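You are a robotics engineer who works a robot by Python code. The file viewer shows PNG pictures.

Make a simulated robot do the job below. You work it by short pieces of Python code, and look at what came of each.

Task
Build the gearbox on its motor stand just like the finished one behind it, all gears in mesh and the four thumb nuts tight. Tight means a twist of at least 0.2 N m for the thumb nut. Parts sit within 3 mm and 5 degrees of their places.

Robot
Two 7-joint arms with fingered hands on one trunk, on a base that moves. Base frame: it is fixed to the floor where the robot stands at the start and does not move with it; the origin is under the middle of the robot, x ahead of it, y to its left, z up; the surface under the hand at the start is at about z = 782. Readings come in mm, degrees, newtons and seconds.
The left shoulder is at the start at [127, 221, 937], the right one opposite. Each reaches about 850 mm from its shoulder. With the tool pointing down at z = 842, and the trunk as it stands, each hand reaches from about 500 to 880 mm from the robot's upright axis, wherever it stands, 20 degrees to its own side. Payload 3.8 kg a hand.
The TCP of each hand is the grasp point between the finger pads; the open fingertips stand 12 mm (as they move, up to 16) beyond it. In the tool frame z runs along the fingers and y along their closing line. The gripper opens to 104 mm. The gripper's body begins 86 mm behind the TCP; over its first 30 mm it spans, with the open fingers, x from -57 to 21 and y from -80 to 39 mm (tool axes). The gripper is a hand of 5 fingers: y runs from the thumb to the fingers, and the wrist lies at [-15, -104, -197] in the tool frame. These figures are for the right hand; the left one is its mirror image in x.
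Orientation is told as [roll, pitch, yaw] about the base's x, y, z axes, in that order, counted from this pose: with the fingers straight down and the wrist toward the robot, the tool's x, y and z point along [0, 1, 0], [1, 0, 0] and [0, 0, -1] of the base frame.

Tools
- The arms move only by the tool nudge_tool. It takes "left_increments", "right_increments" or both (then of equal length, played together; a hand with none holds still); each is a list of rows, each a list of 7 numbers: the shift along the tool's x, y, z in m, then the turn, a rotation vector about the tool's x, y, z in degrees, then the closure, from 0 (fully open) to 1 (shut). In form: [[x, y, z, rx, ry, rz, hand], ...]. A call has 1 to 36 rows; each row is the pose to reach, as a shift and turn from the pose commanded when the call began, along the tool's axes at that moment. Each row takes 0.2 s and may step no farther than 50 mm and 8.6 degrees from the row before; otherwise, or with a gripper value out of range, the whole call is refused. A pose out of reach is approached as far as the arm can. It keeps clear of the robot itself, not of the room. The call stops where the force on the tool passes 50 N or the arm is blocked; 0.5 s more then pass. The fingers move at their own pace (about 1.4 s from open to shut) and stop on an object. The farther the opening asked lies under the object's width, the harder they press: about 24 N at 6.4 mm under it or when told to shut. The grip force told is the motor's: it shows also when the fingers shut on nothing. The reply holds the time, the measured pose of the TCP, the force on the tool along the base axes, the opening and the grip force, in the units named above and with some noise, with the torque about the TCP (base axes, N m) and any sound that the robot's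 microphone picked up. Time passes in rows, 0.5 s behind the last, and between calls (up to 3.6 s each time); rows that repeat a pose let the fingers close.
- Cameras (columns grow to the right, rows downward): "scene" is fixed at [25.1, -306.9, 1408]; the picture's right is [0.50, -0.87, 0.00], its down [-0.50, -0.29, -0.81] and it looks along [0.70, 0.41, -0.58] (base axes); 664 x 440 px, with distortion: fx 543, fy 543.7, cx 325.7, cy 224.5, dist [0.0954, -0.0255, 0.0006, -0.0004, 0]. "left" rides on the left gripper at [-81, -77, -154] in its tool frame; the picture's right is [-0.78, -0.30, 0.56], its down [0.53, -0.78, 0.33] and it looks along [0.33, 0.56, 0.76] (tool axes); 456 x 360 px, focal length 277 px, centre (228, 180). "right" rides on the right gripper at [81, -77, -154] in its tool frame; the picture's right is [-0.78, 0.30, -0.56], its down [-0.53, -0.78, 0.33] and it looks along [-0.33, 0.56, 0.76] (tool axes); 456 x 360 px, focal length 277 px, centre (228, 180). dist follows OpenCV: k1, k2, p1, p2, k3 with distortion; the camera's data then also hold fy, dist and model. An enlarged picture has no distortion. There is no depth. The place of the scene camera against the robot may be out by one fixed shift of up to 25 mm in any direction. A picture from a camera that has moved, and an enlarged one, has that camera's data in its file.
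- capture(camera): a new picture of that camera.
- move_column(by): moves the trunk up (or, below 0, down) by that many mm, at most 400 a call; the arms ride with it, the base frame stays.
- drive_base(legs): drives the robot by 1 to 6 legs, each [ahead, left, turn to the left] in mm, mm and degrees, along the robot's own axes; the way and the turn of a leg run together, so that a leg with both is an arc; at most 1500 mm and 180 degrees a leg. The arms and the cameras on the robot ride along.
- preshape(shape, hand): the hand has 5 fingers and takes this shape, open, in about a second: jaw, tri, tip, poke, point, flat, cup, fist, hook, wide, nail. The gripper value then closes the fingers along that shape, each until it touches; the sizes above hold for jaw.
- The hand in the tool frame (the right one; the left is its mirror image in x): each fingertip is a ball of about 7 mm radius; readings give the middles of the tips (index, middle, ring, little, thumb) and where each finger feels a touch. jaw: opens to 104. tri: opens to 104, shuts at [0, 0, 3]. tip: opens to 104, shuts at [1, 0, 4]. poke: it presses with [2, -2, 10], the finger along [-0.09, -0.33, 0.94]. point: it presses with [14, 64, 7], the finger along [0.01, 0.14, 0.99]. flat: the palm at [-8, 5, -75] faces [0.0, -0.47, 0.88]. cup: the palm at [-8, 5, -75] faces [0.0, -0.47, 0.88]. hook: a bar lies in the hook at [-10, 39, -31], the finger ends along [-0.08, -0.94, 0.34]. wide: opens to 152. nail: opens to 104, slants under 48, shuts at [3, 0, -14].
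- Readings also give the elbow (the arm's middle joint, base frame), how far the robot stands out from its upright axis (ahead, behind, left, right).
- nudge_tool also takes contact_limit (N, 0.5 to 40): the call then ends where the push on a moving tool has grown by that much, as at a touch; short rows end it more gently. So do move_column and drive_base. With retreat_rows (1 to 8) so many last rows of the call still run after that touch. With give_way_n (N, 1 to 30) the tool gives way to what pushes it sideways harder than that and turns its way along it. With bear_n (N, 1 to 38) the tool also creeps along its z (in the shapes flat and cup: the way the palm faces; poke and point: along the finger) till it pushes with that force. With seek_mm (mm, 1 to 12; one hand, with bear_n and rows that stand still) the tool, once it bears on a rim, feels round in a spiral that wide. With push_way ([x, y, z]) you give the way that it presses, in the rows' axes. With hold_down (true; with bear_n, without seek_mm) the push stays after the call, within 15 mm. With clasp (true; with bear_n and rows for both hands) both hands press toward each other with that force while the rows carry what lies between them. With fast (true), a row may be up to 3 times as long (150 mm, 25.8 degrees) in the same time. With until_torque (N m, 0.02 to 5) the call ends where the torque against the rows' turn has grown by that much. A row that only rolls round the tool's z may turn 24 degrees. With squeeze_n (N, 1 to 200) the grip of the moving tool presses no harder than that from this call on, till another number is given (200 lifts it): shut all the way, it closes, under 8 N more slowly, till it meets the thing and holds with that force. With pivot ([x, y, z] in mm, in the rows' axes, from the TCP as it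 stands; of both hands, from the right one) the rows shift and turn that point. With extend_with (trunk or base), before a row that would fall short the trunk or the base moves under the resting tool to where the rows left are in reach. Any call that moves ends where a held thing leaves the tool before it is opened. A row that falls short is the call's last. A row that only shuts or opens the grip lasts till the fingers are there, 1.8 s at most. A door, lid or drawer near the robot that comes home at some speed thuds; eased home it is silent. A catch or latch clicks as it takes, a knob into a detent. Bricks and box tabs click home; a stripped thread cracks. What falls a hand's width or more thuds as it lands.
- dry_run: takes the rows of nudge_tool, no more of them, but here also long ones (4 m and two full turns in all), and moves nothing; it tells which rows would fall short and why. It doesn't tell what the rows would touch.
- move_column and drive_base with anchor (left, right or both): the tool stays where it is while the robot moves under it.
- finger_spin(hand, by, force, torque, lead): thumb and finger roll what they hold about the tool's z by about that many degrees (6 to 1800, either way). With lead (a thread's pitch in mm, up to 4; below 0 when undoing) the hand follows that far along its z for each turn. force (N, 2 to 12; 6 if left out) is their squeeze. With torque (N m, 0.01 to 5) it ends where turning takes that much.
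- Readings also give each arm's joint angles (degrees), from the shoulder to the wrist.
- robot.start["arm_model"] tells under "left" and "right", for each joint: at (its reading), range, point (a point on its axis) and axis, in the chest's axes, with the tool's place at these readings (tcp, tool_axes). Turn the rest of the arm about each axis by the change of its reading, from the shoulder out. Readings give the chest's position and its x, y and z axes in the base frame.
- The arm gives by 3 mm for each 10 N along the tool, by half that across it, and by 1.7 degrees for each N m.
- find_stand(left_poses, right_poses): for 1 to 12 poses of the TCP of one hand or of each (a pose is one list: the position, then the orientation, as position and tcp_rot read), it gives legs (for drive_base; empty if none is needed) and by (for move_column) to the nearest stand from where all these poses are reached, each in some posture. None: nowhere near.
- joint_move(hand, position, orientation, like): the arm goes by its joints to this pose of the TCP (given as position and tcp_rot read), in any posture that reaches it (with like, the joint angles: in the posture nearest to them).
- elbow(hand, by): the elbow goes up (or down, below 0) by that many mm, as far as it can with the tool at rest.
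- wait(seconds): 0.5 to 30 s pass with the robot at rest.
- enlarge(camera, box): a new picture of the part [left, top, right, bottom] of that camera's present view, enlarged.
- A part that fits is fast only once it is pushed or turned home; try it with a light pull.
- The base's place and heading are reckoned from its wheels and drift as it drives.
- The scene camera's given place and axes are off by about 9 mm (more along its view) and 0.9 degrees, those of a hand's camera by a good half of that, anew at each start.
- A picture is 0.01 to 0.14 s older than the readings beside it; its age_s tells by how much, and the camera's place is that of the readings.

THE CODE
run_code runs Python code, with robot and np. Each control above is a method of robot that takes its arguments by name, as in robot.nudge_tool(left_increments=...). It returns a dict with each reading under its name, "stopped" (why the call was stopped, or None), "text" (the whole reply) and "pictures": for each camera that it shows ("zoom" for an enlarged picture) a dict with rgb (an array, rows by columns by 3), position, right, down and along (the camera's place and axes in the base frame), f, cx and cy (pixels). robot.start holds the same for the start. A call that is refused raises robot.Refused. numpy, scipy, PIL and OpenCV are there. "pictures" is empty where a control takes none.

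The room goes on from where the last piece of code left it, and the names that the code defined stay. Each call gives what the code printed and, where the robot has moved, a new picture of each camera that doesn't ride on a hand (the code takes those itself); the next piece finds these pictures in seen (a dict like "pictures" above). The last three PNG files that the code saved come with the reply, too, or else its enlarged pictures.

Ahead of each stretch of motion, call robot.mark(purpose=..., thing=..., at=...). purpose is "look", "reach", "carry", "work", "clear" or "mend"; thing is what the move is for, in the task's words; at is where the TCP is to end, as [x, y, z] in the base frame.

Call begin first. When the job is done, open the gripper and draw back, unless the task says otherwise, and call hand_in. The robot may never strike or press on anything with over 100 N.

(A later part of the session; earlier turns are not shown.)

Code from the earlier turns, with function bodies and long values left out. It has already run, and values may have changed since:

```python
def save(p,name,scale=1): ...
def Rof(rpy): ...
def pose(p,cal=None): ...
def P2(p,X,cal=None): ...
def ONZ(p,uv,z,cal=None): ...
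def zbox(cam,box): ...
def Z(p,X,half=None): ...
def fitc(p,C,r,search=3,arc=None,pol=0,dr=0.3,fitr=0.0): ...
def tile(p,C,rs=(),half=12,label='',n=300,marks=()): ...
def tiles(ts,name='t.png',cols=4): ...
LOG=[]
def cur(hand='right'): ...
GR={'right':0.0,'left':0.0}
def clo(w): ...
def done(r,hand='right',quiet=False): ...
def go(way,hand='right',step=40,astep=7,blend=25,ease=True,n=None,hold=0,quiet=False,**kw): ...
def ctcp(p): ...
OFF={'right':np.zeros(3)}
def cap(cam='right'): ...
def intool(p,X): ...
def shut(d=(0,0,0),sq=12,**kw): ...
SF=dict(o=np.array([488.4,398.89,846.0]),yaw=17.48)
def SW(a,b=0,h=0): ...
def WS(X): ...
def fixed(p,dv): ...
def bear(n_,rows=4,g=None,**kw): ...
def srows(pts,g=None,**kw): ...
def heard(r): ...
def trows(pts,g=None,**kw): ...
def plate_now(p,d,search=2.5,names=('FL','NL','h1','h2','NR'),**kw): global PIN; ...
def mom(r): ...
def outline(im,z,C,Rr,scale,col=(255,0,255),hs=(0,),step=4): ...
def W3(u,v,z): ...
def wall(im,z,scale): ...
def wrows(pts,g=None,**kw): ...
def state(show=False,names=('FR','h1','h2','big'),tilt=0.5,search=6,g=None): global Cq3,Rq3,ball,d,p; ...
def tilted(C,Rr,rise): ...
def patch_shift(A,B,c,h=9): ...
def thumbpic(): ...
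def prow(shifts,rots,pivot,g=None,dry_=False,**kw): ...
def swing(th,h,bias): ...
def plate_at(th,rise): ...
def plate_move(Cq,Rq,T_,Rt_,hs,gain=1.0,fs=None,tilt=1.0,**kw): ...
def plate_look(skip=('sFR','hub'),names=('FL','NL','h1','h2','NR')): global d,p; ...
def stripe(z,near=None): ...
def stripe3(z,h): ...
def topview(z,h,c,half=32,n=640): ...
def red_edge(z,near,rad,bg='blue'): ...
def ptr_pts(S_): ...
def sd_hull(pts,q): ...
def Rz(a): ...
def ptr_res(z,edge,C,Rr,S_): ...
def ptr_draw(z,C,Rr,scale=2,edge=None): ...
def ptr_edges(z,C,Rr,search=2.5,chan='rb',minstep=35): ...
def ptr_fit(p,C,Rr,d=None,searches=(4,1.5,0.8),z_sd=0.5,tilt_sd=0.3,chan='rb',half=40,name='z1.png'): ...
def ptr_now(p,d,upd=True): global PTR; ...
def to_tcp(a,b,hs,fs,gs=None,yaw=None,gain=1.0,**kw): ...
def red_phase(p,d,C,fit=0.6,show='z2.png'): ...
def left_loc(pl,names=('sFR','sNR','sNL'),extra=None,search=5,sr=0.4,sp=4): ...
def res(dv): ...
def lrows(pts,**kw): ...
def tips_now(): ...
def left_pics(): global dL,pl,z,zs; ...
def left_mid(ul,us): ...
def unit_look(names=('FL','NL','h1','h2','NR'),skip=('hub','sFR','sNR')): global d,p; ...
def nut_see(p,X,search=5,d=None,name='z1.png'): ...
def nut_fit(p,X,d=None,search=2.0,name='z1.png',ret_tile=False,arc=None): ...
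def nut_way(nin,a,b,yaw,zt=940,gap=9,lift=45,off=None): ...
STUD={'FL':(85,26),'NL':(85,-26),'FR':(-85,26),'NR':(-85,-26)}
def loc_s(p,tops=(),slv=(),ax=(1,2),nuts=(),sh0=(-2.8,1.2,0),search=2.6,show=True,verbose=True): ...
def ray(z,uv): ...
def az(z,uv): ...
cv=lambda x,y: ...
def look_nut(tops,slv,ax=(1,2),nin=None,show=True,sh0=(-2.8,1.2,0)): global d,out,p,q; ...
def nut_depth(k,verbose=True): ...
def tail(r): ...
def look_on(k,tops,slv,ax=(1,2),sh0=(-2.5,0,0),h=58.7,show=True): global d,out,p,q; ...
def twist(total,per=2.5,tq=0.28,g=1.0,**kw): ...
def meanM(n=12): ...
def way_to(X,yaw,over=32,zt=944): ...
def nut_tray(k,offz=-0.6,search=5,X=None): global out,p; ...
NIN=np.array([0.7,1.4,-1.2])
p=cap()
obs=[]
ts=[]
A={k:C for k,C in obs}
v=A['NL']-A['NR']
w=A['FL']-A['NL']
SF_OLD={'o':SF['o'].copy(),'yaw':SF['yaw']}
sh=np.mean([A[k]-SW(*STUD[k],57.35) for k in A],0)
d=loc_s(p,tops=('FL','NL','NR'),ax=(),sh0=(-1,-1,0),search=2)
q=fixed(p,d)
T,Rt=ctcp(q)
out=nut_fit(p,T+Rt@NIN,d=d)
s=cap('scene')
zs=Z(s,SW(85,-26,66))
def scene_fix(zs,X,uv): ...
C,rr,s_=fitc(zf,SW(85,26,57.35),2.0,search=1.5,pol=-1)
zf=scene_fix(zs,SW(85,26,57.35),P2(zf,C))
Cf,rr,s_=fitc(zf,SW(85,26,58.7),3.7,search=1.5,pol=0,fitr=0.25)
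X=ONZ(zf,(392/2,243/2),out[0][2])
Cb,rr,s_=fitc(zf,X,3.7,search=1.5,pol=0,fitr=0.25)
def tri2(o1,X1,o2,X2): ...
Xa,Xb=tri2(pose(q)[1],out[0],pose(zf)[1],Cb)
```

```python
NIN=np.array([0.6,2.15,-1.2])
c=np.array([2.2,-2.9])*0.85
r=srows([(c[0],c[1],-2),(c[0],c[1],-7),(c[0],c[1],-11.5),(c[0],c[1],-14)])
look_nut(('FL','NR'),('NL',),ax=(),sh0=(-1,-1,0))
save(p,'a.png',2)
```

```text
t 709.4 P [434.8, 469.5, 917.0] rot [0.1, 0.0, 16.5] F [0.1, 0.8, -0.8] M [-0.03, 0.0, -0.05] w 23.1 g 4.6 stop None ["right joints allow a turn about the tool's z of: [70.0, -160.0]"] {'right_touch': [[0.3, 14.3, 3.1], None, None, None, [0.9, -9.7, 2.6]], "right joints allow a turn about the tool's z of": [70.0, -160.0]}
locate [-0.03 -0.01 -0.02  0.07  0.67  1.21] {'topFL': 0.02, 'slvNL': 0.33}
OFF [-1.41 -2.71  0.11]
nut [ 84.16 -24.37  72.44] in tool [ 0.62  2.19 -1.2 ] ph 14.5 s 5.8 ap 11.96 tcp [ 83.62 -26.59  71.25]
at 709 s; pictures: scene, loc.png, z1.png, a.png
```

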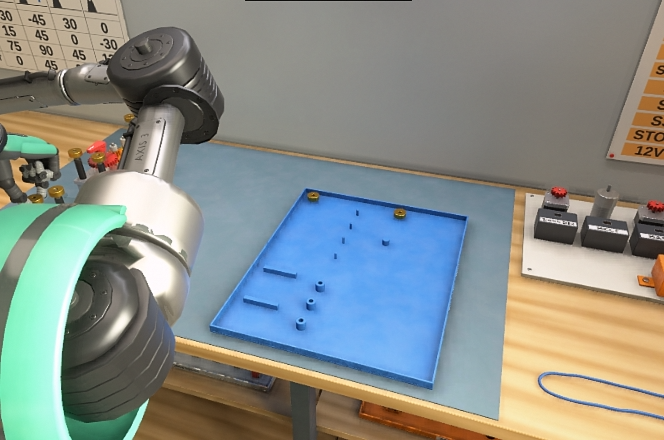

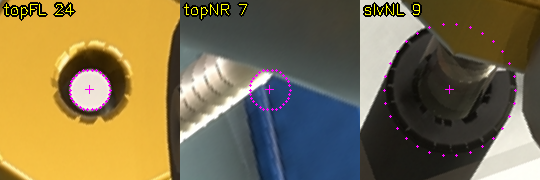

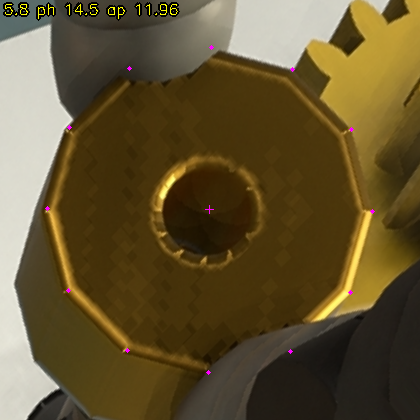

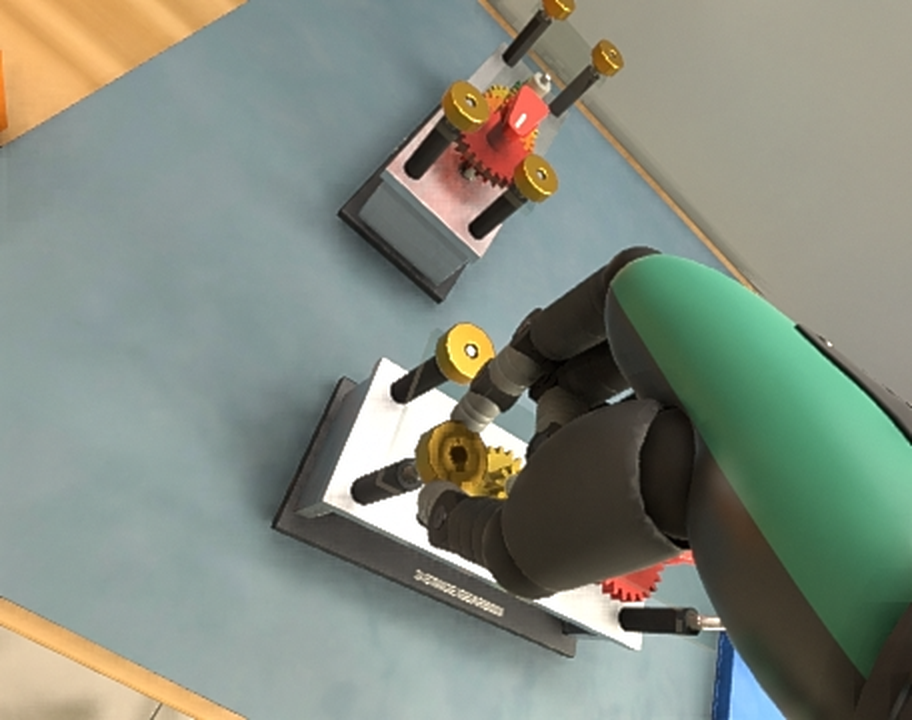

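```python
def scene_nut(Xg,ref=('FL',)):
    s=cap('scene'); zs=Z(s,SW(85,-26,66)); 
    zf_=fixed(zs,np.r_[0,0,0,pose(zs)[0].T@SCN_SH])
    C,rr,s_=fitc(zf_,SW(85,26,57.35),2.0,search=2.5,pol=-1); zf_=scene_fix(zs,SW(85,26,57.35),P2(zf_,C))
    Cb,rr,s2=fitc(zf_,Xg,3.3,search=3,pol=1,fitr=0.25); print('scores',s_,s2,'held bore',WS(Cb))
    tiles([tile(zf_,Cb,[rr],half=15,n=300)],'a.png',1)
    return pose(zf_)[1],Cb
SCN_SH=pose(zf)[1]-pose(zs)[1]
os_,Cb=scene_nut(out[0])
u=SW(85,26,57.35)-pose(q)[1]
Xa,Xb=tri2(out[0]-u,out[0],os_,Cb); print(WS(Xa),WS(Xb))
```

```text
scores 13.454464 9.906559 held bore [ 86.09 -24.28  72.44]
[ 84.77 -25.31  73.69] [ 84.88 -25.6   73.42]
at 709 s; pictures: a.png
```

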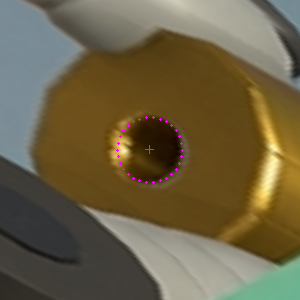

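```python
c=np.array([0.2,-0.6])*0.9
r=srows([(c[0],c[1],-z_) for z_ in (1.0,2.4,3.8,5.2,6.6,8.0,9.2)],contact_limit=3); heard(r)
if not r['stopped']:
    r=bear(2.5,rows=5); heard(r)
look_nut(('FL',),(),ax=(),sh0=(-1,-1,0),show=False)
zz=zbox('right',[188,200,264,260]); save(zz,'a.png',2)
```

```text
t 711.1 P [433.8, 470.0, 907.6] rot [0.1, 0.0, 16.5] F [0.5, -0.9, -0.5] M [-0.01, -0.01, -0.04] w 23.0 g 5.2 stop None ["right joints allow a turn about the tool's z of: [70.0, -150.0]"] {'right_touch': [[-0.1, 14.1, 4.1], None, None, None, [-0.2, -9.7, 2.7]], "right joints allow a turn about the tool's z of": [70.0, -150.0]}
[]
t 712.3 P [433.7, 469.6, 905.2] rot [0.1, -0.1, 16.5] F [0.7, -0.5, 2.4] M [-0.01, 0.0, 0.03] w 21.7 g 4.7 stop None ["right joints allow a turn about the tool's z of: [70.0, -150.0]"] {'right_mean force': [0.15, -1.17, 0.5], 'right_touch': [[0.3, 13.8, 2.3], None, None, None, [1.1, -9.9, 3.2]], "right joints allow a turn about the tool's z of": [70.0, -150.0]}
['right_mean force: [0.15, -1.17, 0.5]']
locate [ 0.02 -0.03 -0.   -0.79 -0.49  0.02] {'topFL': 0.0}
OFF [-0.01 -3.1  -2.04]
nut [ 84.58 -26.23  62.79] in tool [-0.24  2.55 -1.2 ] ph 14.0 s 6.3 ap 11.96 tcp [ 84.92 -28.78  61.6 ]
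at 712 s; pictures: scene, z1.png, a.png
```

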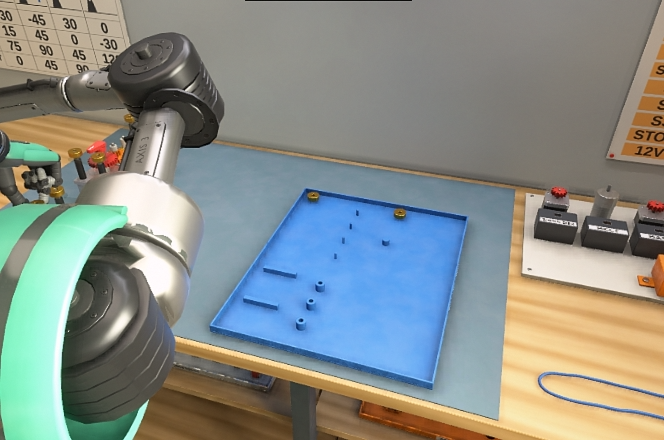

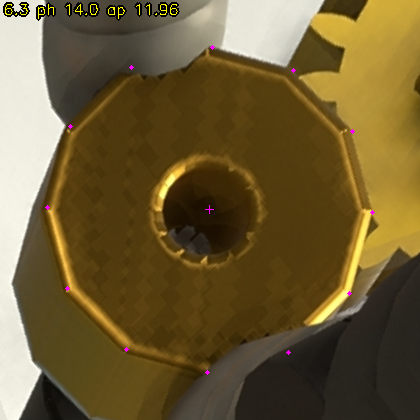

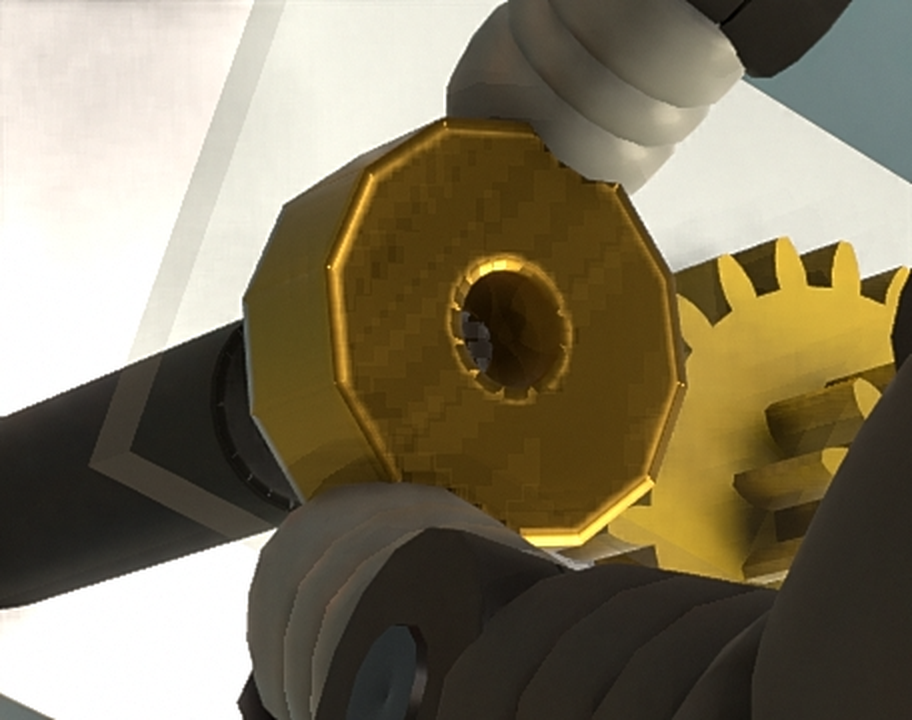

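```python
robot.mark(purpose="work",thing="thumb nut",at=(cur()[0]-[0,0,3.5]).tolist())
r=robot.finger_spin(hand='right',by=1200,force=6,lead=0.7); done(r); tail(r); print(r['right_fingertips'])
GR['right']=clo(r['right_gripper_width'])
look_on('NL',('FL','NL'),(),ax=(),sh0=(-0.5,-0.5,0),h=59.3)
save(p,'a.png',2)
```

```text
t 765.8 P [432.9, 469.9, 903.0] rot [0.0, -0.1, 16.9] F [-0.5, 0.0, 0.0] M [-0.01, -0.02, 0.02] w 29.4 g 0.0 stop it turns too hard, or the strokes slip, at about 0.17 N m ['fingers rolled: 1169.0', 'strokes: 27', 'stopped: it turns too hard, or the strokes slip, at about 0.17 N m'] {}
['fingers rolled: 1169.0', 'strokes: 27', 'stopped: it turns too hard, or the strokes slip, at about 0.17 N m']
[[-0.3, 23.7, 3.6], [-7.8, -4.0, -49.8], [-24.7, -6.1, -58.2], [-35.8, -7.4, -63.8], [0.8, -21.4, 3.0]]
locate [ 0.03  0.01  0.06 -0.82 -0.51 -0.83] {'topFL': 0.04, 'topNL': 0.04}
nut [ 84.96 -26.15  59.3 ] ph 9.5 s 6.8 ap 11.88 in tool [ 0.12  1.91 -1.94] tcp [ 84.91 -28.07  57.37] OFF [-1.48 -3.02 -0.01]
stud top at [ 84.84 -26.04  57.35] score 14.6 nut top over stud top 1.73 across -0.01
at 766 s; pictures: scene, loc.png, z1.png, a.png
```

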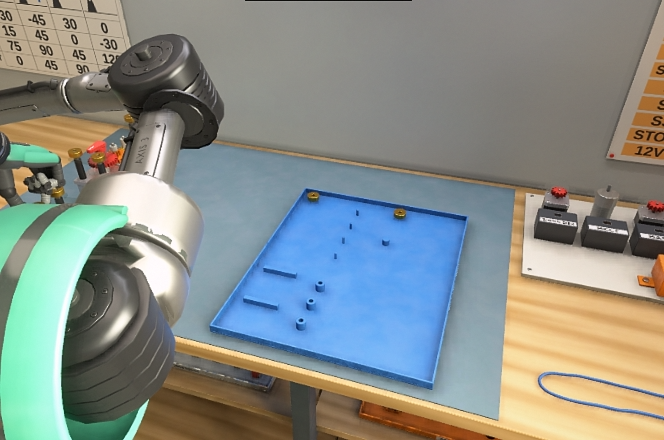

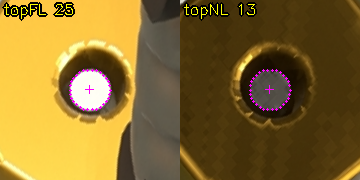

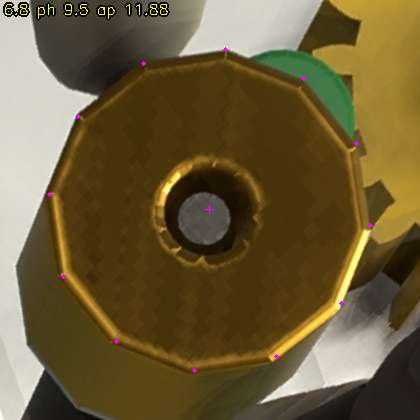

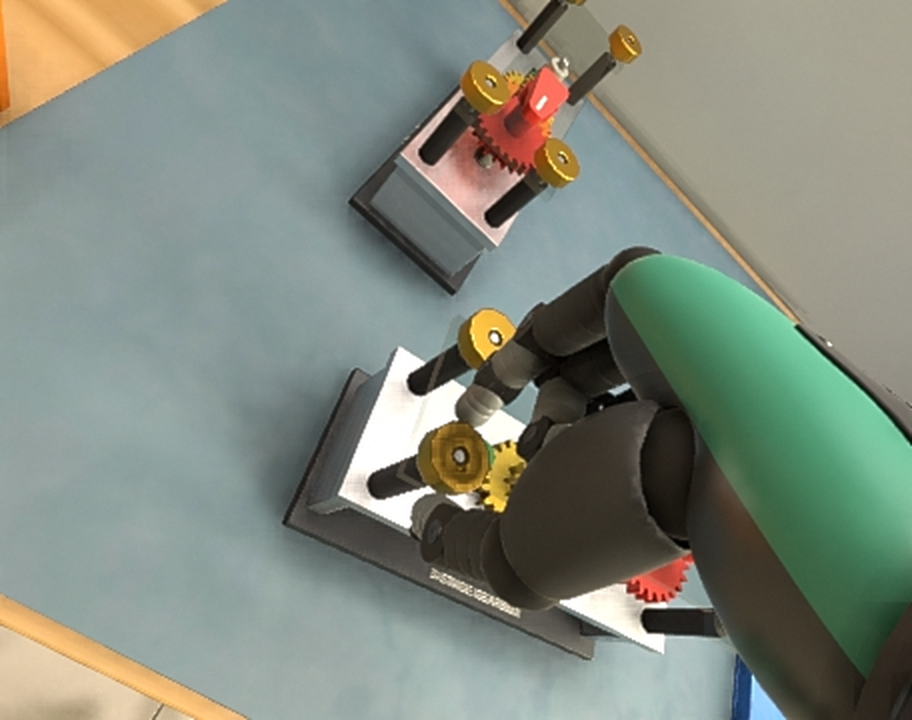

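```python
r=robot.finger_spin(hand='right',by=60,force=12,lead=0.2); done(r); tail(r); print(r['right_fingertips'])
GR['right']=clo(r['right_gripper_width'])
look_on('NL',('FL','NL'),(),ax=(),sh0=(-0.5,-0.5,0),h=58.7)
save(p,'a.png',2)
```

```text
t 773.0 P [433.1, 469.8, 903.0] rot [0.0, -0.1, 16.8] F [-0.4, -0.2, -0.1] M [0.04, 0.0, -0.03] w 32.7 g 0.0 stop it turns too hard, or the strokes slip, at about 0.17 N m ['fingers rolled: 49.0', 'strokes: 2', 'stopped: it turns too hard, or the strokes slip, at about 0.17 N m'] {'right_mean force': [0.86, 0.13, 0.28]}
['fingers rolled: 49.0', 'strokes: 2', 'stopped: it turns too hard, or the strokes slip, at about 0.17 N m']
[[4.0, 22.9, 3.2], [-8.0, -3.1, -49.2], [-24.7, -6.1, -58.2], [-37.2, -7.3, -62.4], [-3.7, -20.5, 2.0]]
locate [ 0.01  0.04  0.1  -0.81 -0.49 -0.55] {'topFL': 0.06, 'topNL': 0.06}
nut [ 84.61 -25.83  58.7 ] ph 7.5 s 7.1 ap 11.96 in tool [-0.02  1.92 -1.6 ] tcp [ 84.7  -27.75  57.1 ] OFF [-1.65 -3.04  0.26]
stud top at [ 84.81 -25.98  57.35] score 13.6 nut top over stud top 1.68 across -0.02
at 773 s; pictures: scene, loc.png, z1.png, a.png
```

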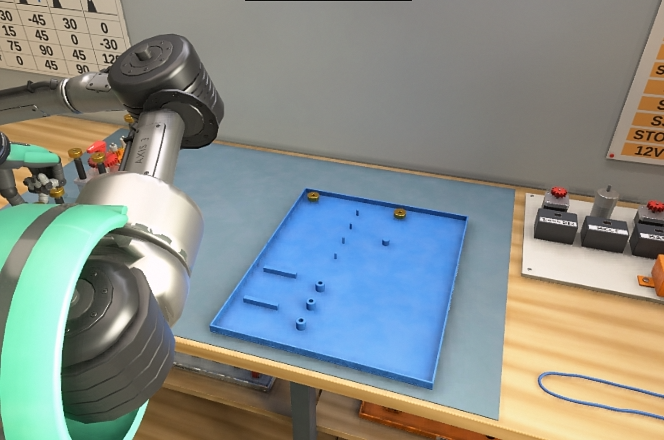

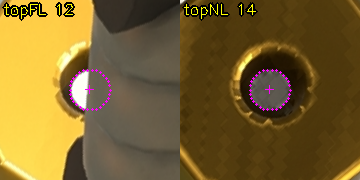

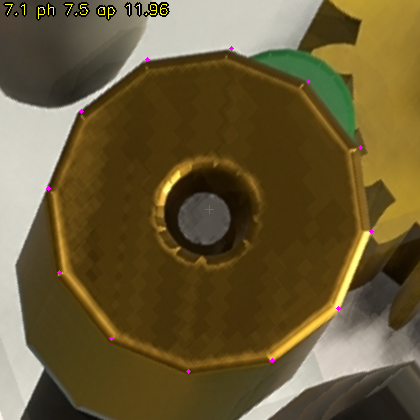

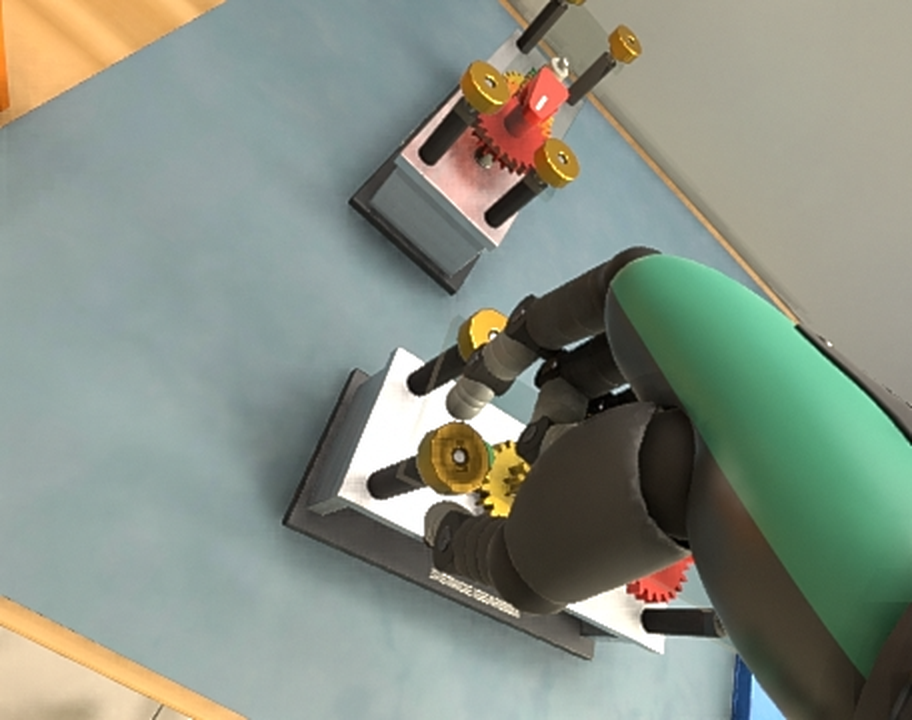

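```python
def tri_over(k,yaw,Xn,lift=21.5,nt=(-0.8,-0.2)):
    T,Rt=ctcp(q); sh=Xn-T; P0=cur()[0]
    Pn=P0+[sh[0],sh[1],0]-Rof([0,0,yaw])@np.array([nt[0],nt[1],0])
    robot.mark(purpose="reach",thing="thumb nut",at=Pn.tolist())
    r=go([(P0+[0,0,lift*0.6],None),(Pn+[0,0,lift],yaw)],n=4,blend=5)
    r=robot.preshape(shape='tri',hand='right'); done(r); GR['right']=0.0
tri_over('NL',37.5,SW(84.8,-26,58.7))
look_on('NL',('FL','NL','NR'),(),ax=(),sh0=(-0.5,-0.5,0),h=58.7)
save(p,'a.png',2)
```

```text
t 774.3 P [436.4, 472.5, 923.5] rot [0.2, 0.0, 37.7] F [-0.6, -0.5, 0.0] M [-0.02, 0.0, 0.02] w 32.6 g 0.1 stop None ["right joints allow a turn about the tool's z of: [90.0, -130.0]"] {"right joints allow a turn about the tool's z of": [90.0, -130.0]}
t 775.2 P [436.3, 472.3, 923.5] rot [0.2, 0.0, 37.5] F [0.9, 0.6, -0.3] M [0.01, 0.0, 0.0] w 92.7 g 0.1 stop None [] {}
locate [-0.05  0.02  0.07 -0.52  0.4   0.22] {'topFL': 0.04, 'topNL': 0.04}
nut [ 84.6  -25.83  58.7 ] ph 8.0 s 7.6 ap 11.88 in tool [-1.11 -0.84 19.51] tcp [ 85.88 -25.32  78.21] OFF [-0.35 -2.46 -0.35]
stud top at [ 84.94 -25.88  57.35] score 20.2 nut top over stud top 1.66 across -0.27
at 777 s; pictures: scene, loc.png, z1.png, a.png
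```

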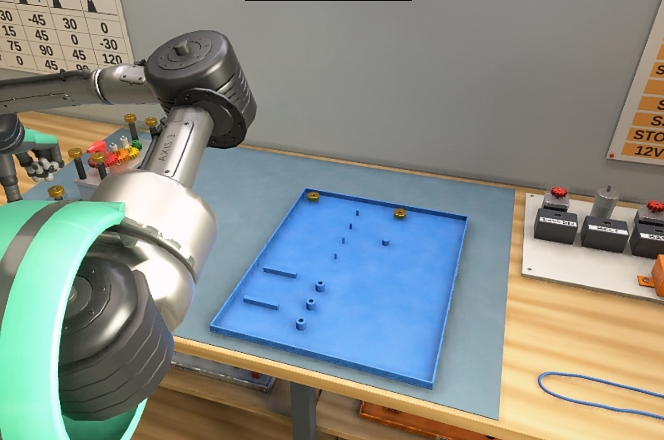

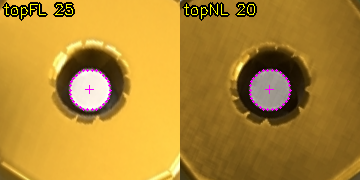

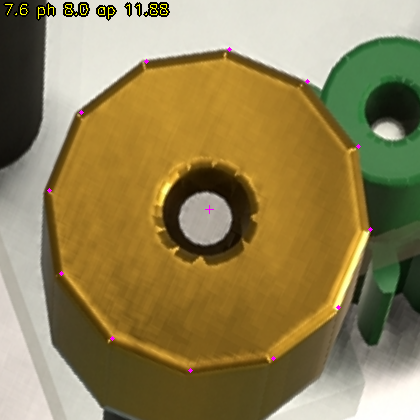

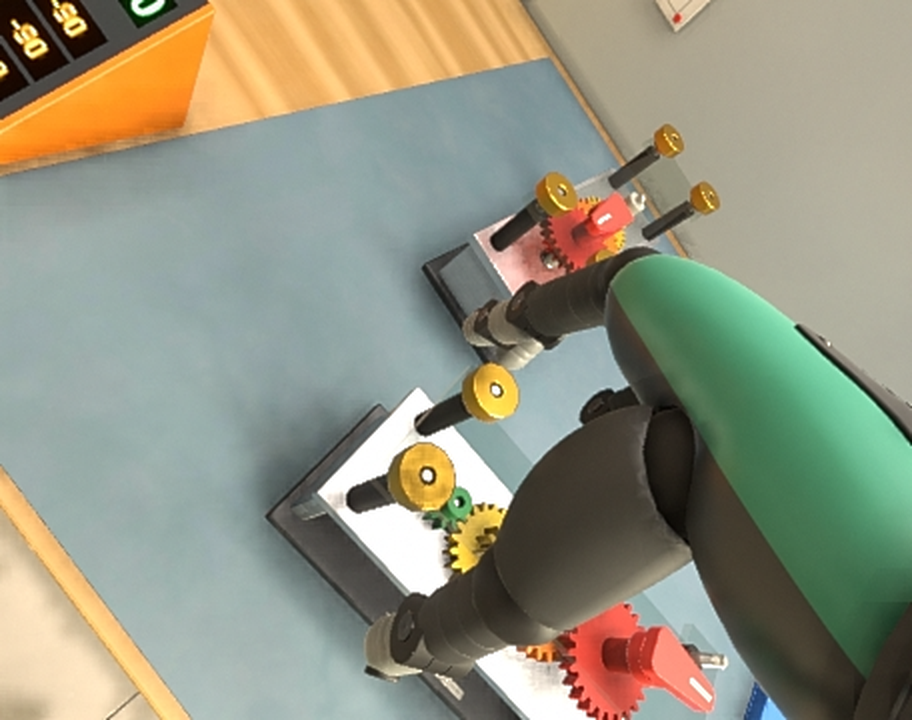

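```python
def tri_down(t,nt=(-0.8,-0.2,-0.8),w=32):
    e=np.array(t)-nt; c=e[:2]*0.85; g_=clo(w); dz=e[2]
    zs=[0.5,1.5,3,5.5,10,14.5,dz-2.2,dz]
    r=trows([(c[0],c[1],z_,g_) for z_ in zs],contact_limit=3); print(r['right_fingertips']); return r
r=tri_down(intool(q,SW(84.9,-25.9,58.7)))
look_on('NL',('FL','NL'),(),ax=(),sh0=(-0.5,-0.5,0),h=58.7)
save(p,'a.png',2)
```

```text
t 782.0 P [435.0, 470.8, 902.6] rot [0.2, -0.1, 37.5] F [0.6, 0.2, -0.1] M [0.03, 0.02, -0.03] w 32.8 g 0.0 stop None ["right joints allow a turn about the tool's z of: [90.0, -130.0]"] {"right joints allow a turn about the tool's z of": [90.0, -130.0]}
[[8.0, 23.3, 3.9], [-9.3, 22.6, 3.8], [-24.6, -7.3, -55.1], [-37.3, -8.9, -61.6], [-0.7, -24.6, 3.4]]
locate [ 0.02  0.03 -0.01  1.   -0.51  0.09] {'topNL': 0.0}
nut [ 84.91 -26.1   58.7 ] ph 7.5 s 7.4 ap 12.12 in tool [-0.89  0.35 -0.66] tcp [ 85.64 -26.71  58.04] OFF [-0.42 -3.27 -1.08]
stud top at [ 84.93 -26.08  57.35] score 15.9 nut top over stud top 1.35 across -0.03
at 782 s; pictures: scene, loc.png, z1.png, a.png
```

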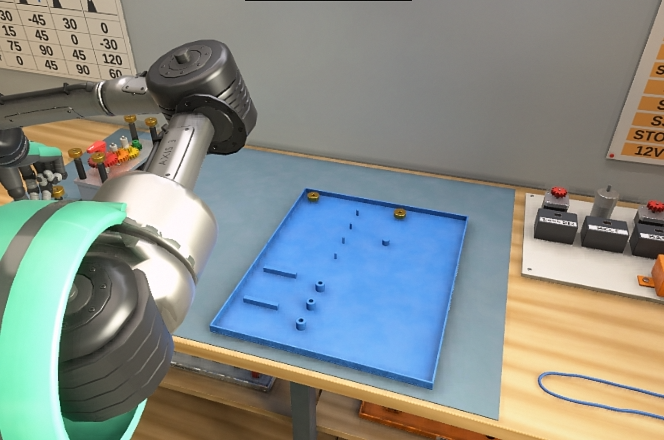

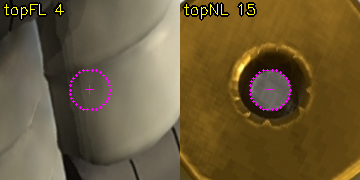

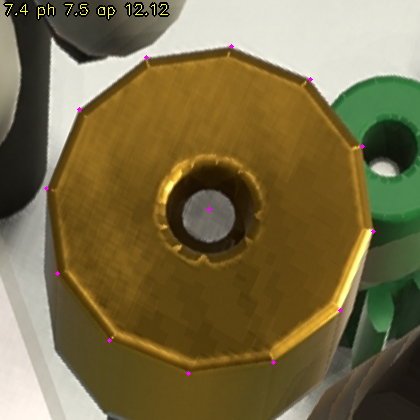

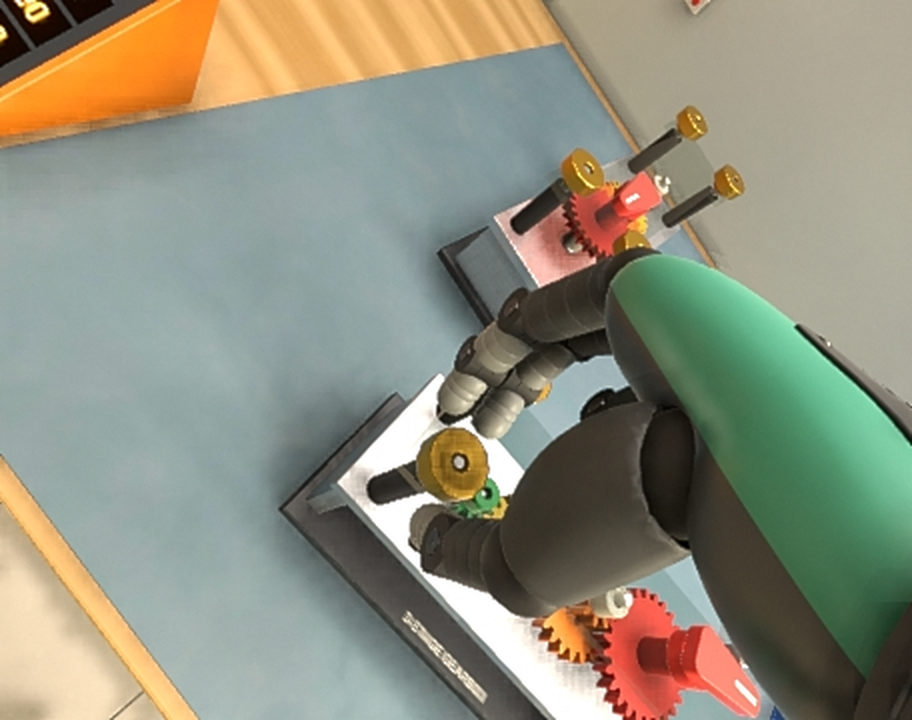

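```python
def tighten(total=32.5,tq=0.28,w=33,**kw):
    r=shut(sq=24); print(r['right_fingertips']); M0=r['right_moment'][2]
    robot.mark(purpose="work",thing="thumb nut",at=cur()[0].tolist())
    r=twist(total,tq=tq,**kw); M=r['right_moment'][2]
    print('TWIST',M,'from',M0)
    if M>0.235:
        robot.mark(purpose="clear",thing="thumb nut",at=(cur()[0]+[0,0,40]).tolist())
        r=trows([(0,0,0,clo(w))])
    return M
M_NL=tighten()
look_on('NL',('FL','NL'),(),ax=(),sh0=(-0.5,-0.5,0),h=58.7)
save(p,'a.png',2)
```

```text
t 783.1 P [434.5, 470.6, 902.2] rot [0.2, 0.0, 37.7] F [-0.4, -1.1, 0.5] M [-0.03, -0.01, -0.04] w 20.0 g 16.8 stop None ["right joints allow a turn about the tool's z of: [90.0, -130.0]"] {'right_mean force': [0.05, -0.05, 0.31], 'right_touch': [[5.3, 12.1, 4.1], [-6.2, 11.4, 3.1], None, None, [0.6, -11.0, 2.8]], "right joints allow a turn about the tool's z of": [90.0, -130.0]}
[[7.8, 16.0, 4.6], [-8.9, 16.2, 3.3], [-25.3, -7.7, -56.4], [-36.0, -8.5, -61.9], [0.6, -16.1, 3.1]]
t 787.3 P [433.4, 474.0, 903.4] rot [0.0, 0.4, 5.4] F [-1.3, 8.1, -0.5] M [0.03, -0.02, 0.15] w 14.8 g 24.5 stop None ["right joints allow a turn about the tool's z of: [50.0, -170.0]"] {'right_touch': [[6.5, 8.6, 2.9], [-9.1, 11.7, 3.3], None, None, [2.2, -9.4, 2.0]], "right joints allow a turn about the tool's z of": [50.0, -170.0]}
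[]
[[8.9, 11.9, 4.1], [-9.1, 15.4, 4.2], [-25.9, -4.3, -64.9], [-37.5, -6.7, -70.5], [2.9, -14.0, 2.1]]
TWIST 0.15 from -0.04
locate [ 0.05 -0.02  0.04 -1.42 -1.27 -0.54] {'topFL': 0.02, 'topNL': 0.02}
nut [ 84.78 -26.32  58.7 ] ph 4.0 s 4.6 ap 11.80 in tool [-4.32  1.27 -0.81] tcp [ 89.28 -26.56  57.91] OFF [-0.95 -3.56 -0.15]
stud top at [ 84.93 -25.97  57.35] score 21.5 nut top over stud top 1.30 across -0.38
at 787 s; pictures: scene, loc.png, z1.png, a.png
```

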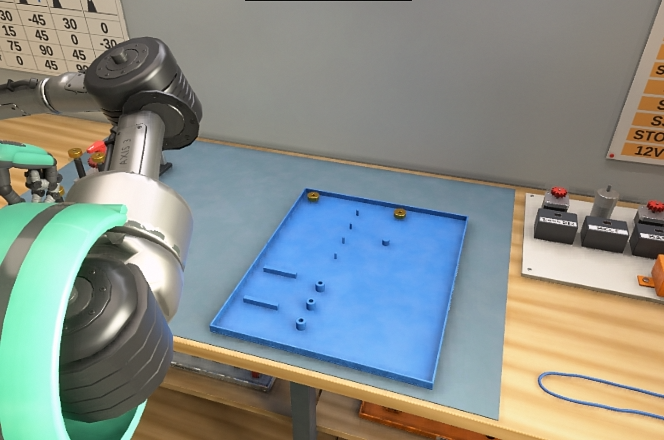

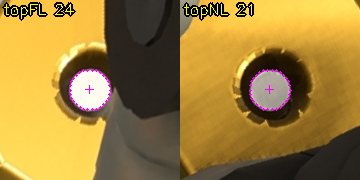

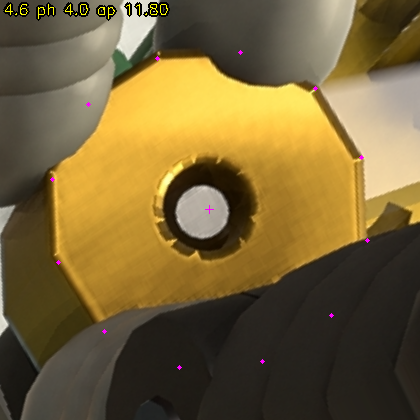

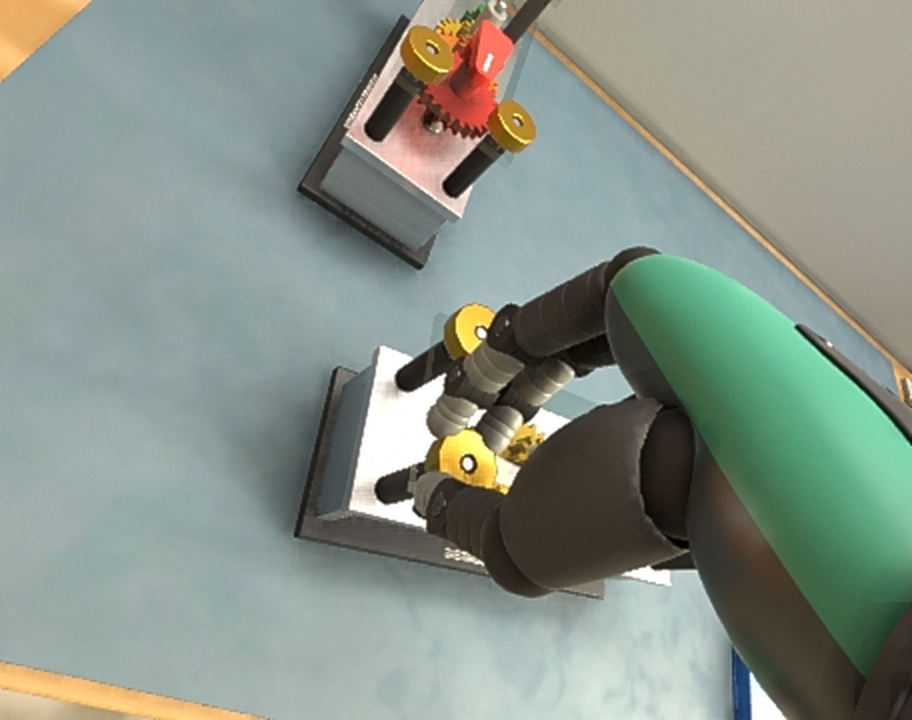

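```python
robot.mark(purpose="mend",thing="thumb nut",at=(cur()[0]+cur()[1]@np.array([-4.5,1.0,0])).tolist())
g_=clo(32)
r=trows([(0,0,0,g_),(-1.2,0.4,0,g_),(-2.2,0.7,0,g_)]); print(r['right_fingertips'])
look_on('NL',('FL','NL'),(),ax=(),sh0=(-0.5,-0.5,0),h=58.7)
save(p,'a.png',2)
```

```text
t 789.9 P [433.4, 469.2, 902.9] rot [0.0, 0.4, 5.2] F [0.4, -0.3, -0.8] M [0.02, 0.02, 0.05] w 34.0 g 0.0 stop None ["right joints allow a turn about the tool's z of: [60.0, -170.0]"] {"right joints allow a turn about the tool's z of": [60.0, -170.0]}
[[9.0, 23.0, 4.7], [-8.6, 23.4, 3.9], [-24.4, -7.0, -55.8], [-35.8, -8.6, -61.9], [-0.7, -23.6, 3.2]]
locate [-0.02  0.    0.03 -0.23  0.38  0.41] {'topFL': 0.02, 'topNL': 0.02}
nut [ 84.62 -26.08  58.7 ] ph 3.5 s 7.3 ap 11.80 in tool [ 1.05  1.67 -0.43] tcp [ 84.   -27.96  58.29] OFF [-1.39 -2.91 -1.03]
stud top at [ 84.87 -25.99  57.35] score 20.0 nut top over stud top 1.59 across -0.21
at 790 s; pictures: scene, loc.png, z1.png, a.png
```

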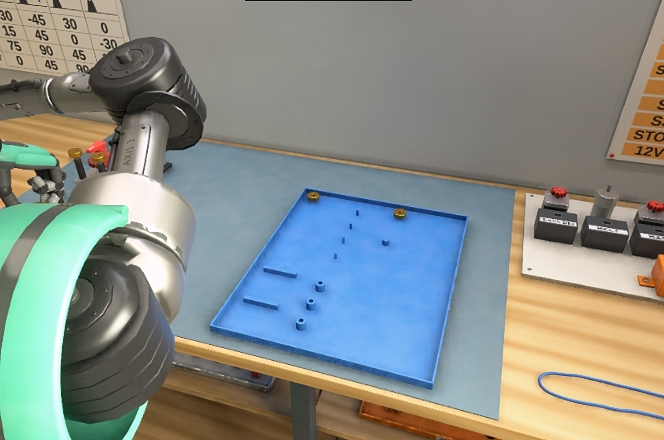

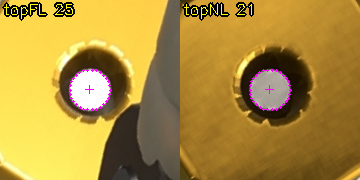

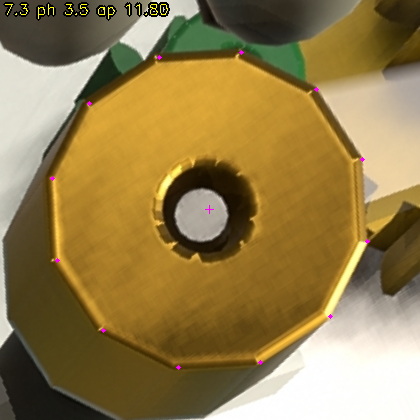

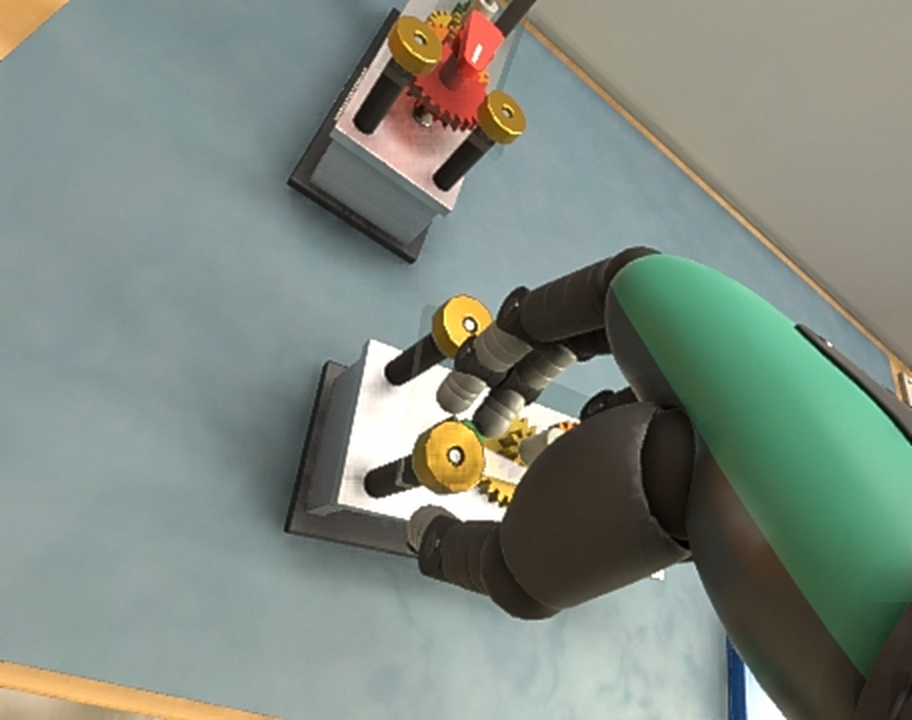

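```python
def state(r):
    Rt=cur()[1]; Ft=Rt.T@np.array(r['right_force']); ft=np.array(r['right_fingertips']); tc=r.get('right_touch')
    print('   yaw %.1f Mz %.2f F_tool'%(r['right_tcp_rot'][2],r['right_moment'][2]),Ft,'g',r['right_gripper_force'],'tips',ft[[0,1,4]].tolist(),'touch',tc)
def step_tw(deg,dx=0,dy=0,n=2,tq=None,**kw):
    rows=[[dx*min(1,(i+1)*1.5/n)/1000,dy*(i+1)/n/1000,0,0,0,float(deg*(i+1)/n),1.0] for i in range(n)]
    if tq: kw['until_torque']=tq
    r=robot.nudge_tool(right_increments=rows,**kw); GR['right']=1.0; done(r,quiet=True); state(r)
    if r['stopped']: print('   ',r['stopped'][:80])
    return r
def nut_in():
    p_=cap(); T,Rt=ctcp(p_); X=T+Rt@np.array([0,0,-0.7-1.4*0+1.35]); z=Z(p_,X)
    C,rr,s_=fitc(z,X,2.0,search=5,pol=-1); t=intool(p_,C); print('   stud top in tool',t,'s %.0f'%s_); return t
r=robot.nudge_tool(right_increments=[[0.0004,0.0014,0.0003,0,0,0,GR['right']],[0.0004,0.0014,0.0003,0,0,0,1.0],[0.0004,0.0014,0.0003,0,0,0,1.0]],squeeze_n=200); GR['right']=1.0; done(r,quiet=True); state(r); nut_in()
robot.mark(purpose="work",thing="thumb nut",at=cur()[0].tolist())
r=step_tw(10,n=2); t=nut_in()
```

```text
yaw 5.1 Mz 0.01 F_tool [ 0.22 -3.6  -0.39] g 23.2 tips [[9.1, 15.5, 3.2], [-9.6, 13.0, 3.2], [0.9, -17.2, 1.6]] touch [[5.8, 10.6, 3.4], [-6.3, 9.6, 2.8], None, None, [0.0, -11.6, 2.5]]
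   stud top in tool [1.34 0.19 0.65] s 20
   yaw -4.6 Mz 0.09 F_tool [ 2.66 -1.82 -0.09] g 24.6 tips [[8.4, 14.2, 3.5], [-8.7, 12.0, 2.9], [-1.9, -15.8, 2.2]] touch [[6.4, 10.9, 3.3], [-5.9, 8.7, 2.7], None, None, [-1.5, -12.0, 2.0]]
   stud top in tool [ 0.3  -0.13  0.65] s 23
at 793 s; pictures: scene, 3075_zoom.png, 3078_zoom.png
```

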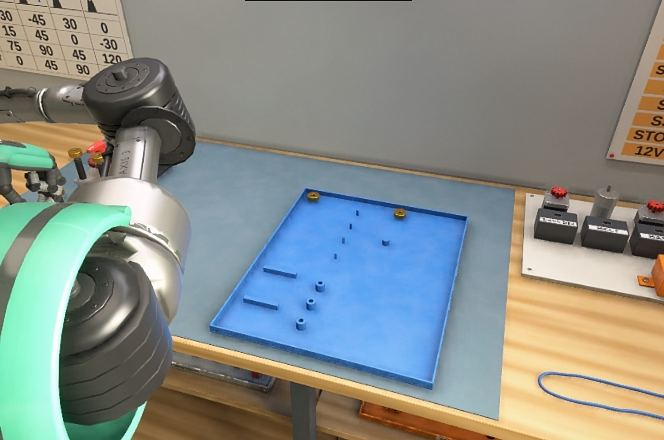

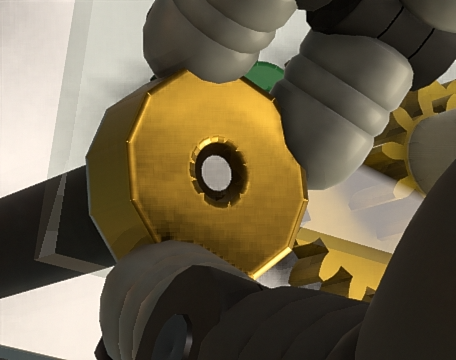

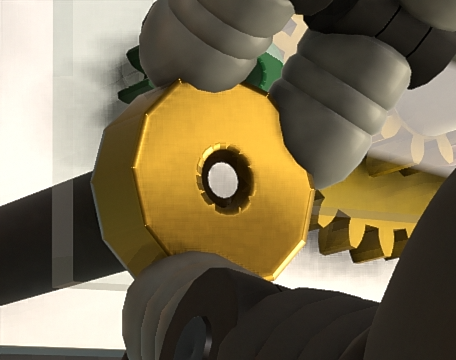

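```python
r=step_tw(8,dx=-0.8,n=2); t=nut_in()
if r['right_moment'][2]<0.25 and abs(t[0]-0.6)<1.5:
    r=step_tw(7,dx=float(np.clip(t[0]-0.8,-1.5,1.0)),n=2); t=nut_in()
```

```text
yaw -12.7 Mz 0.13 F_tool [ 2.99 -2.21  0.89] g 24.0 tips [[8.4, 14.2, 3.5], [-8.3, 12.7, 3.3], [-3.5, -15.8, 1.4]] touch [[7.2, 9.5, 3.3], [-6.0, 9.1, 3.9], None, None, [-3.5, -12.2, 2.5]]
   stud top in tool [ 0.32 -0.43  0.65] s 23
   yaw -19.5 Mz 0.16 F_tool [-0.71 -3.78 -0.59] g 23.9 tips [[8.1, 14.3, 2.4], [-10.3, 11.0, 2.8], [-3.1, -16.6, 2.0]] touch [[7.1, 10.0, 2.4], [-6.5, 6.8, 3.2], None, None, [-1.9, -11.6, 2.0]]
   stud top in tool [ 2.63 -0.88  0.64] s 23
at 795 s; pictures: scene, 3082_zoom.png, 3085_zoom.png
```

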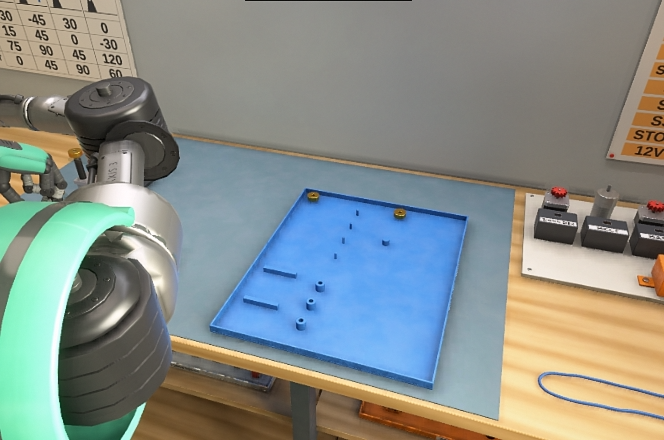

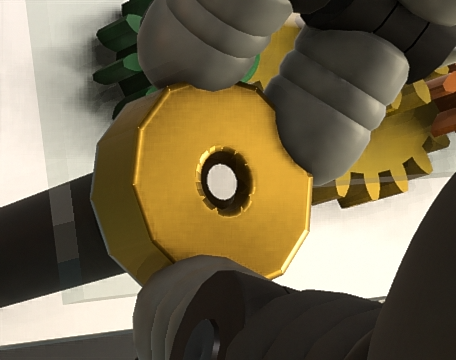

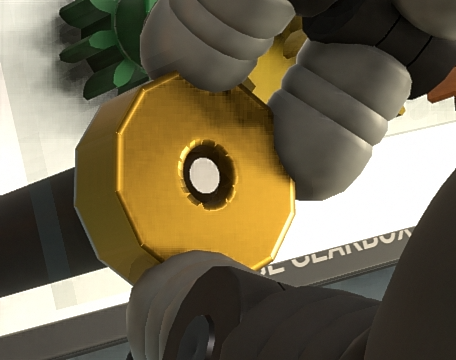

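```python
for L in LOG:
    if L['clock']>679 and L.get('right_shape')=='tri' and L['right_gripper_force']>1:
        Rt=Rof(L['right_tcp_rot']); ft=np.array(L['right_fingertips'])
        print(round(L['clock'],1),'z',L['right_position'][2],'yaw',L['right_tcp_rot'][2],'w',L['right_gripper_width'],'g',L['right_gripper_force'],'M',Rt.T@np.array(L['right_moment']),'F',Rt.T@np.array(L['right_force']),ft[[0,1,4]].tolist(),L.get('right_touch'))
look_on('NL',('FL','NL'),(),ax=(),sh0=(-0.5,-0.5,0),h=58.7)
save(p,'a.png',2)
```

```text
681.1 z 900.1 yaw 72.3 w 12.7 g 23.8 M [0.02 0.05 0.  ] F [ 0.34 -1.58  0.2 ] [[9.0, 13.8, 4.0], [-8.2, 13.9, 2.8], [0.7, -16.1, 3.4]] [[5.9, 10.0, 3.3], [-5.8, 10.8, 2.8], None, None, [0.7, -11.6, 3.8]]
685.8 z 902.0 yaw 42.6 w 12.1 g 23.9 M [ 0.02  0.02 -0.29] F [-2.92 -2.14 -0.72] [[10.1, 13.8, 4.4], [-8.4, 12.2, 2.1], [0.2, -17.2, 2.6]] [[8.7, 9.1, 3.9], [-6.6, 8.9, 2.7], None, None, [0.3, -13.0, 1.9]]
686.8 z 901.0 yaw 42.4 w 11.1 g 24.1 M [-0.03 -0.03 -0.25] F [-7.1  -5.13 -0.34] [[10.7, 13.8, 4.0], [-10.6, 9.9, 1.6], [1.3, -16.2, 2.8]] [[9.6, 10.2, 4.5], [-5.9, 8.0, 2.4], None, None, [2.6, -12.6, 3.2]]
783.1 z 902.2 yaw 37.7 w 20.0 g 16.8 M [ 0.01 -0.03  0.04] F [-0.62 -0.99 -0.5 ] [[7.8, 16.0, 4.6], [-8.9, 16.2, 3.3], [0.6, -16.1, 3.1]] [[5.3, 12.1, 4.1], [-6.2, 11.4, 3.1], None, None, [0.6, -11.0, 2.8]]
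787.3 z 903.4 yaw 5.4 w 14.8 g 24.5 M [-0.02  0.03 -0.15] F [ 8.19 -0.53  0.5 ] [[8.9, 11.9, 4.1], [-9.1, 15.4, 4.2], [2.9, -14.0, 2.1]] [[6.5, 8.6, 2.9], [-9.1, 11.7, 3.3], None, None, [2.2, -9.4, 2.0]]
792.3 z 902.3 yaw 5.1 w 17.5 g 23.2 M [-0.03 -0.   -0.01] F [ 0.22 -3.6  -0.39] [[9.1, 15.5, 3.2], [-9.6, 13.0, 3.2], [0.9, -17.2, 1.6]] [[5.8, 10.6, 3.4], [-6.3, 9.6, 2.8], None, None, [0.0, -11.6, 2.5]]
793.2 z 902.1 yaw -4.6 w 15.6 g 24.6 M [-0.01  0.01 -0.09] F [ 2.66 -1.82 -0.09] [[8.4, 14.2, 3.5], [-8.7, 12.0, 2.9], [-1.9, -15.8, 2.2]] [[6.4, 10.9, 3.3], [-5.9, 8.7, 2.7], None, None, [-1.5, -12.0, 2.0]]
794.1 z 902.1 yaw -12.7 w 15.3 g 24.0 M [-0.03  0.03 -0.13] F [ 2.99 -2.21  0.89] [[8.4, 14.2, 3.5], [-8.3, 12.7, 3.3], [-3.5, -15.8, 1.4]] [[7.2, 9.5, 3.3], [-6.0, 9.1, 3.9], None, None, [-3.5, -12.2, 2.5]]
795.0 z 902.5 yaw -19.5 w 14.4 g 23.9 M [-0.01 -0.01 -0.16] F [-0.71 -3.78 -0.59] [[8.1, 14.3, 2.4], [-10.3, 11.0, 2.8], [-3.1, -16.6, 2.0]] [[7.1, 10.0, 2.4], [-6.5, 6.8, 3.2], None, None, [-1.9, -11.6, 2.0]]
locate [ 0.02  0.02  0.04  0.42 -0.57 -0.35] {'topFL': 0.02, 'topNL': 0.02}
nut [ 84.7  -25.88  58.7 ] ph 3.0 s 5.6 ap 11.88 in tool [ 2.55 -0.76 -0.88] tcp [ 82.24 -26.89  57.83] OFF [-1.09 -3.01 -0.97]
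stud top at [ 84.91 -25.95  57.35] score 23.0 nut top over stud top 1.64 across 0.05
at 795 s; pictures: loc.png, z1.png, a.png
```

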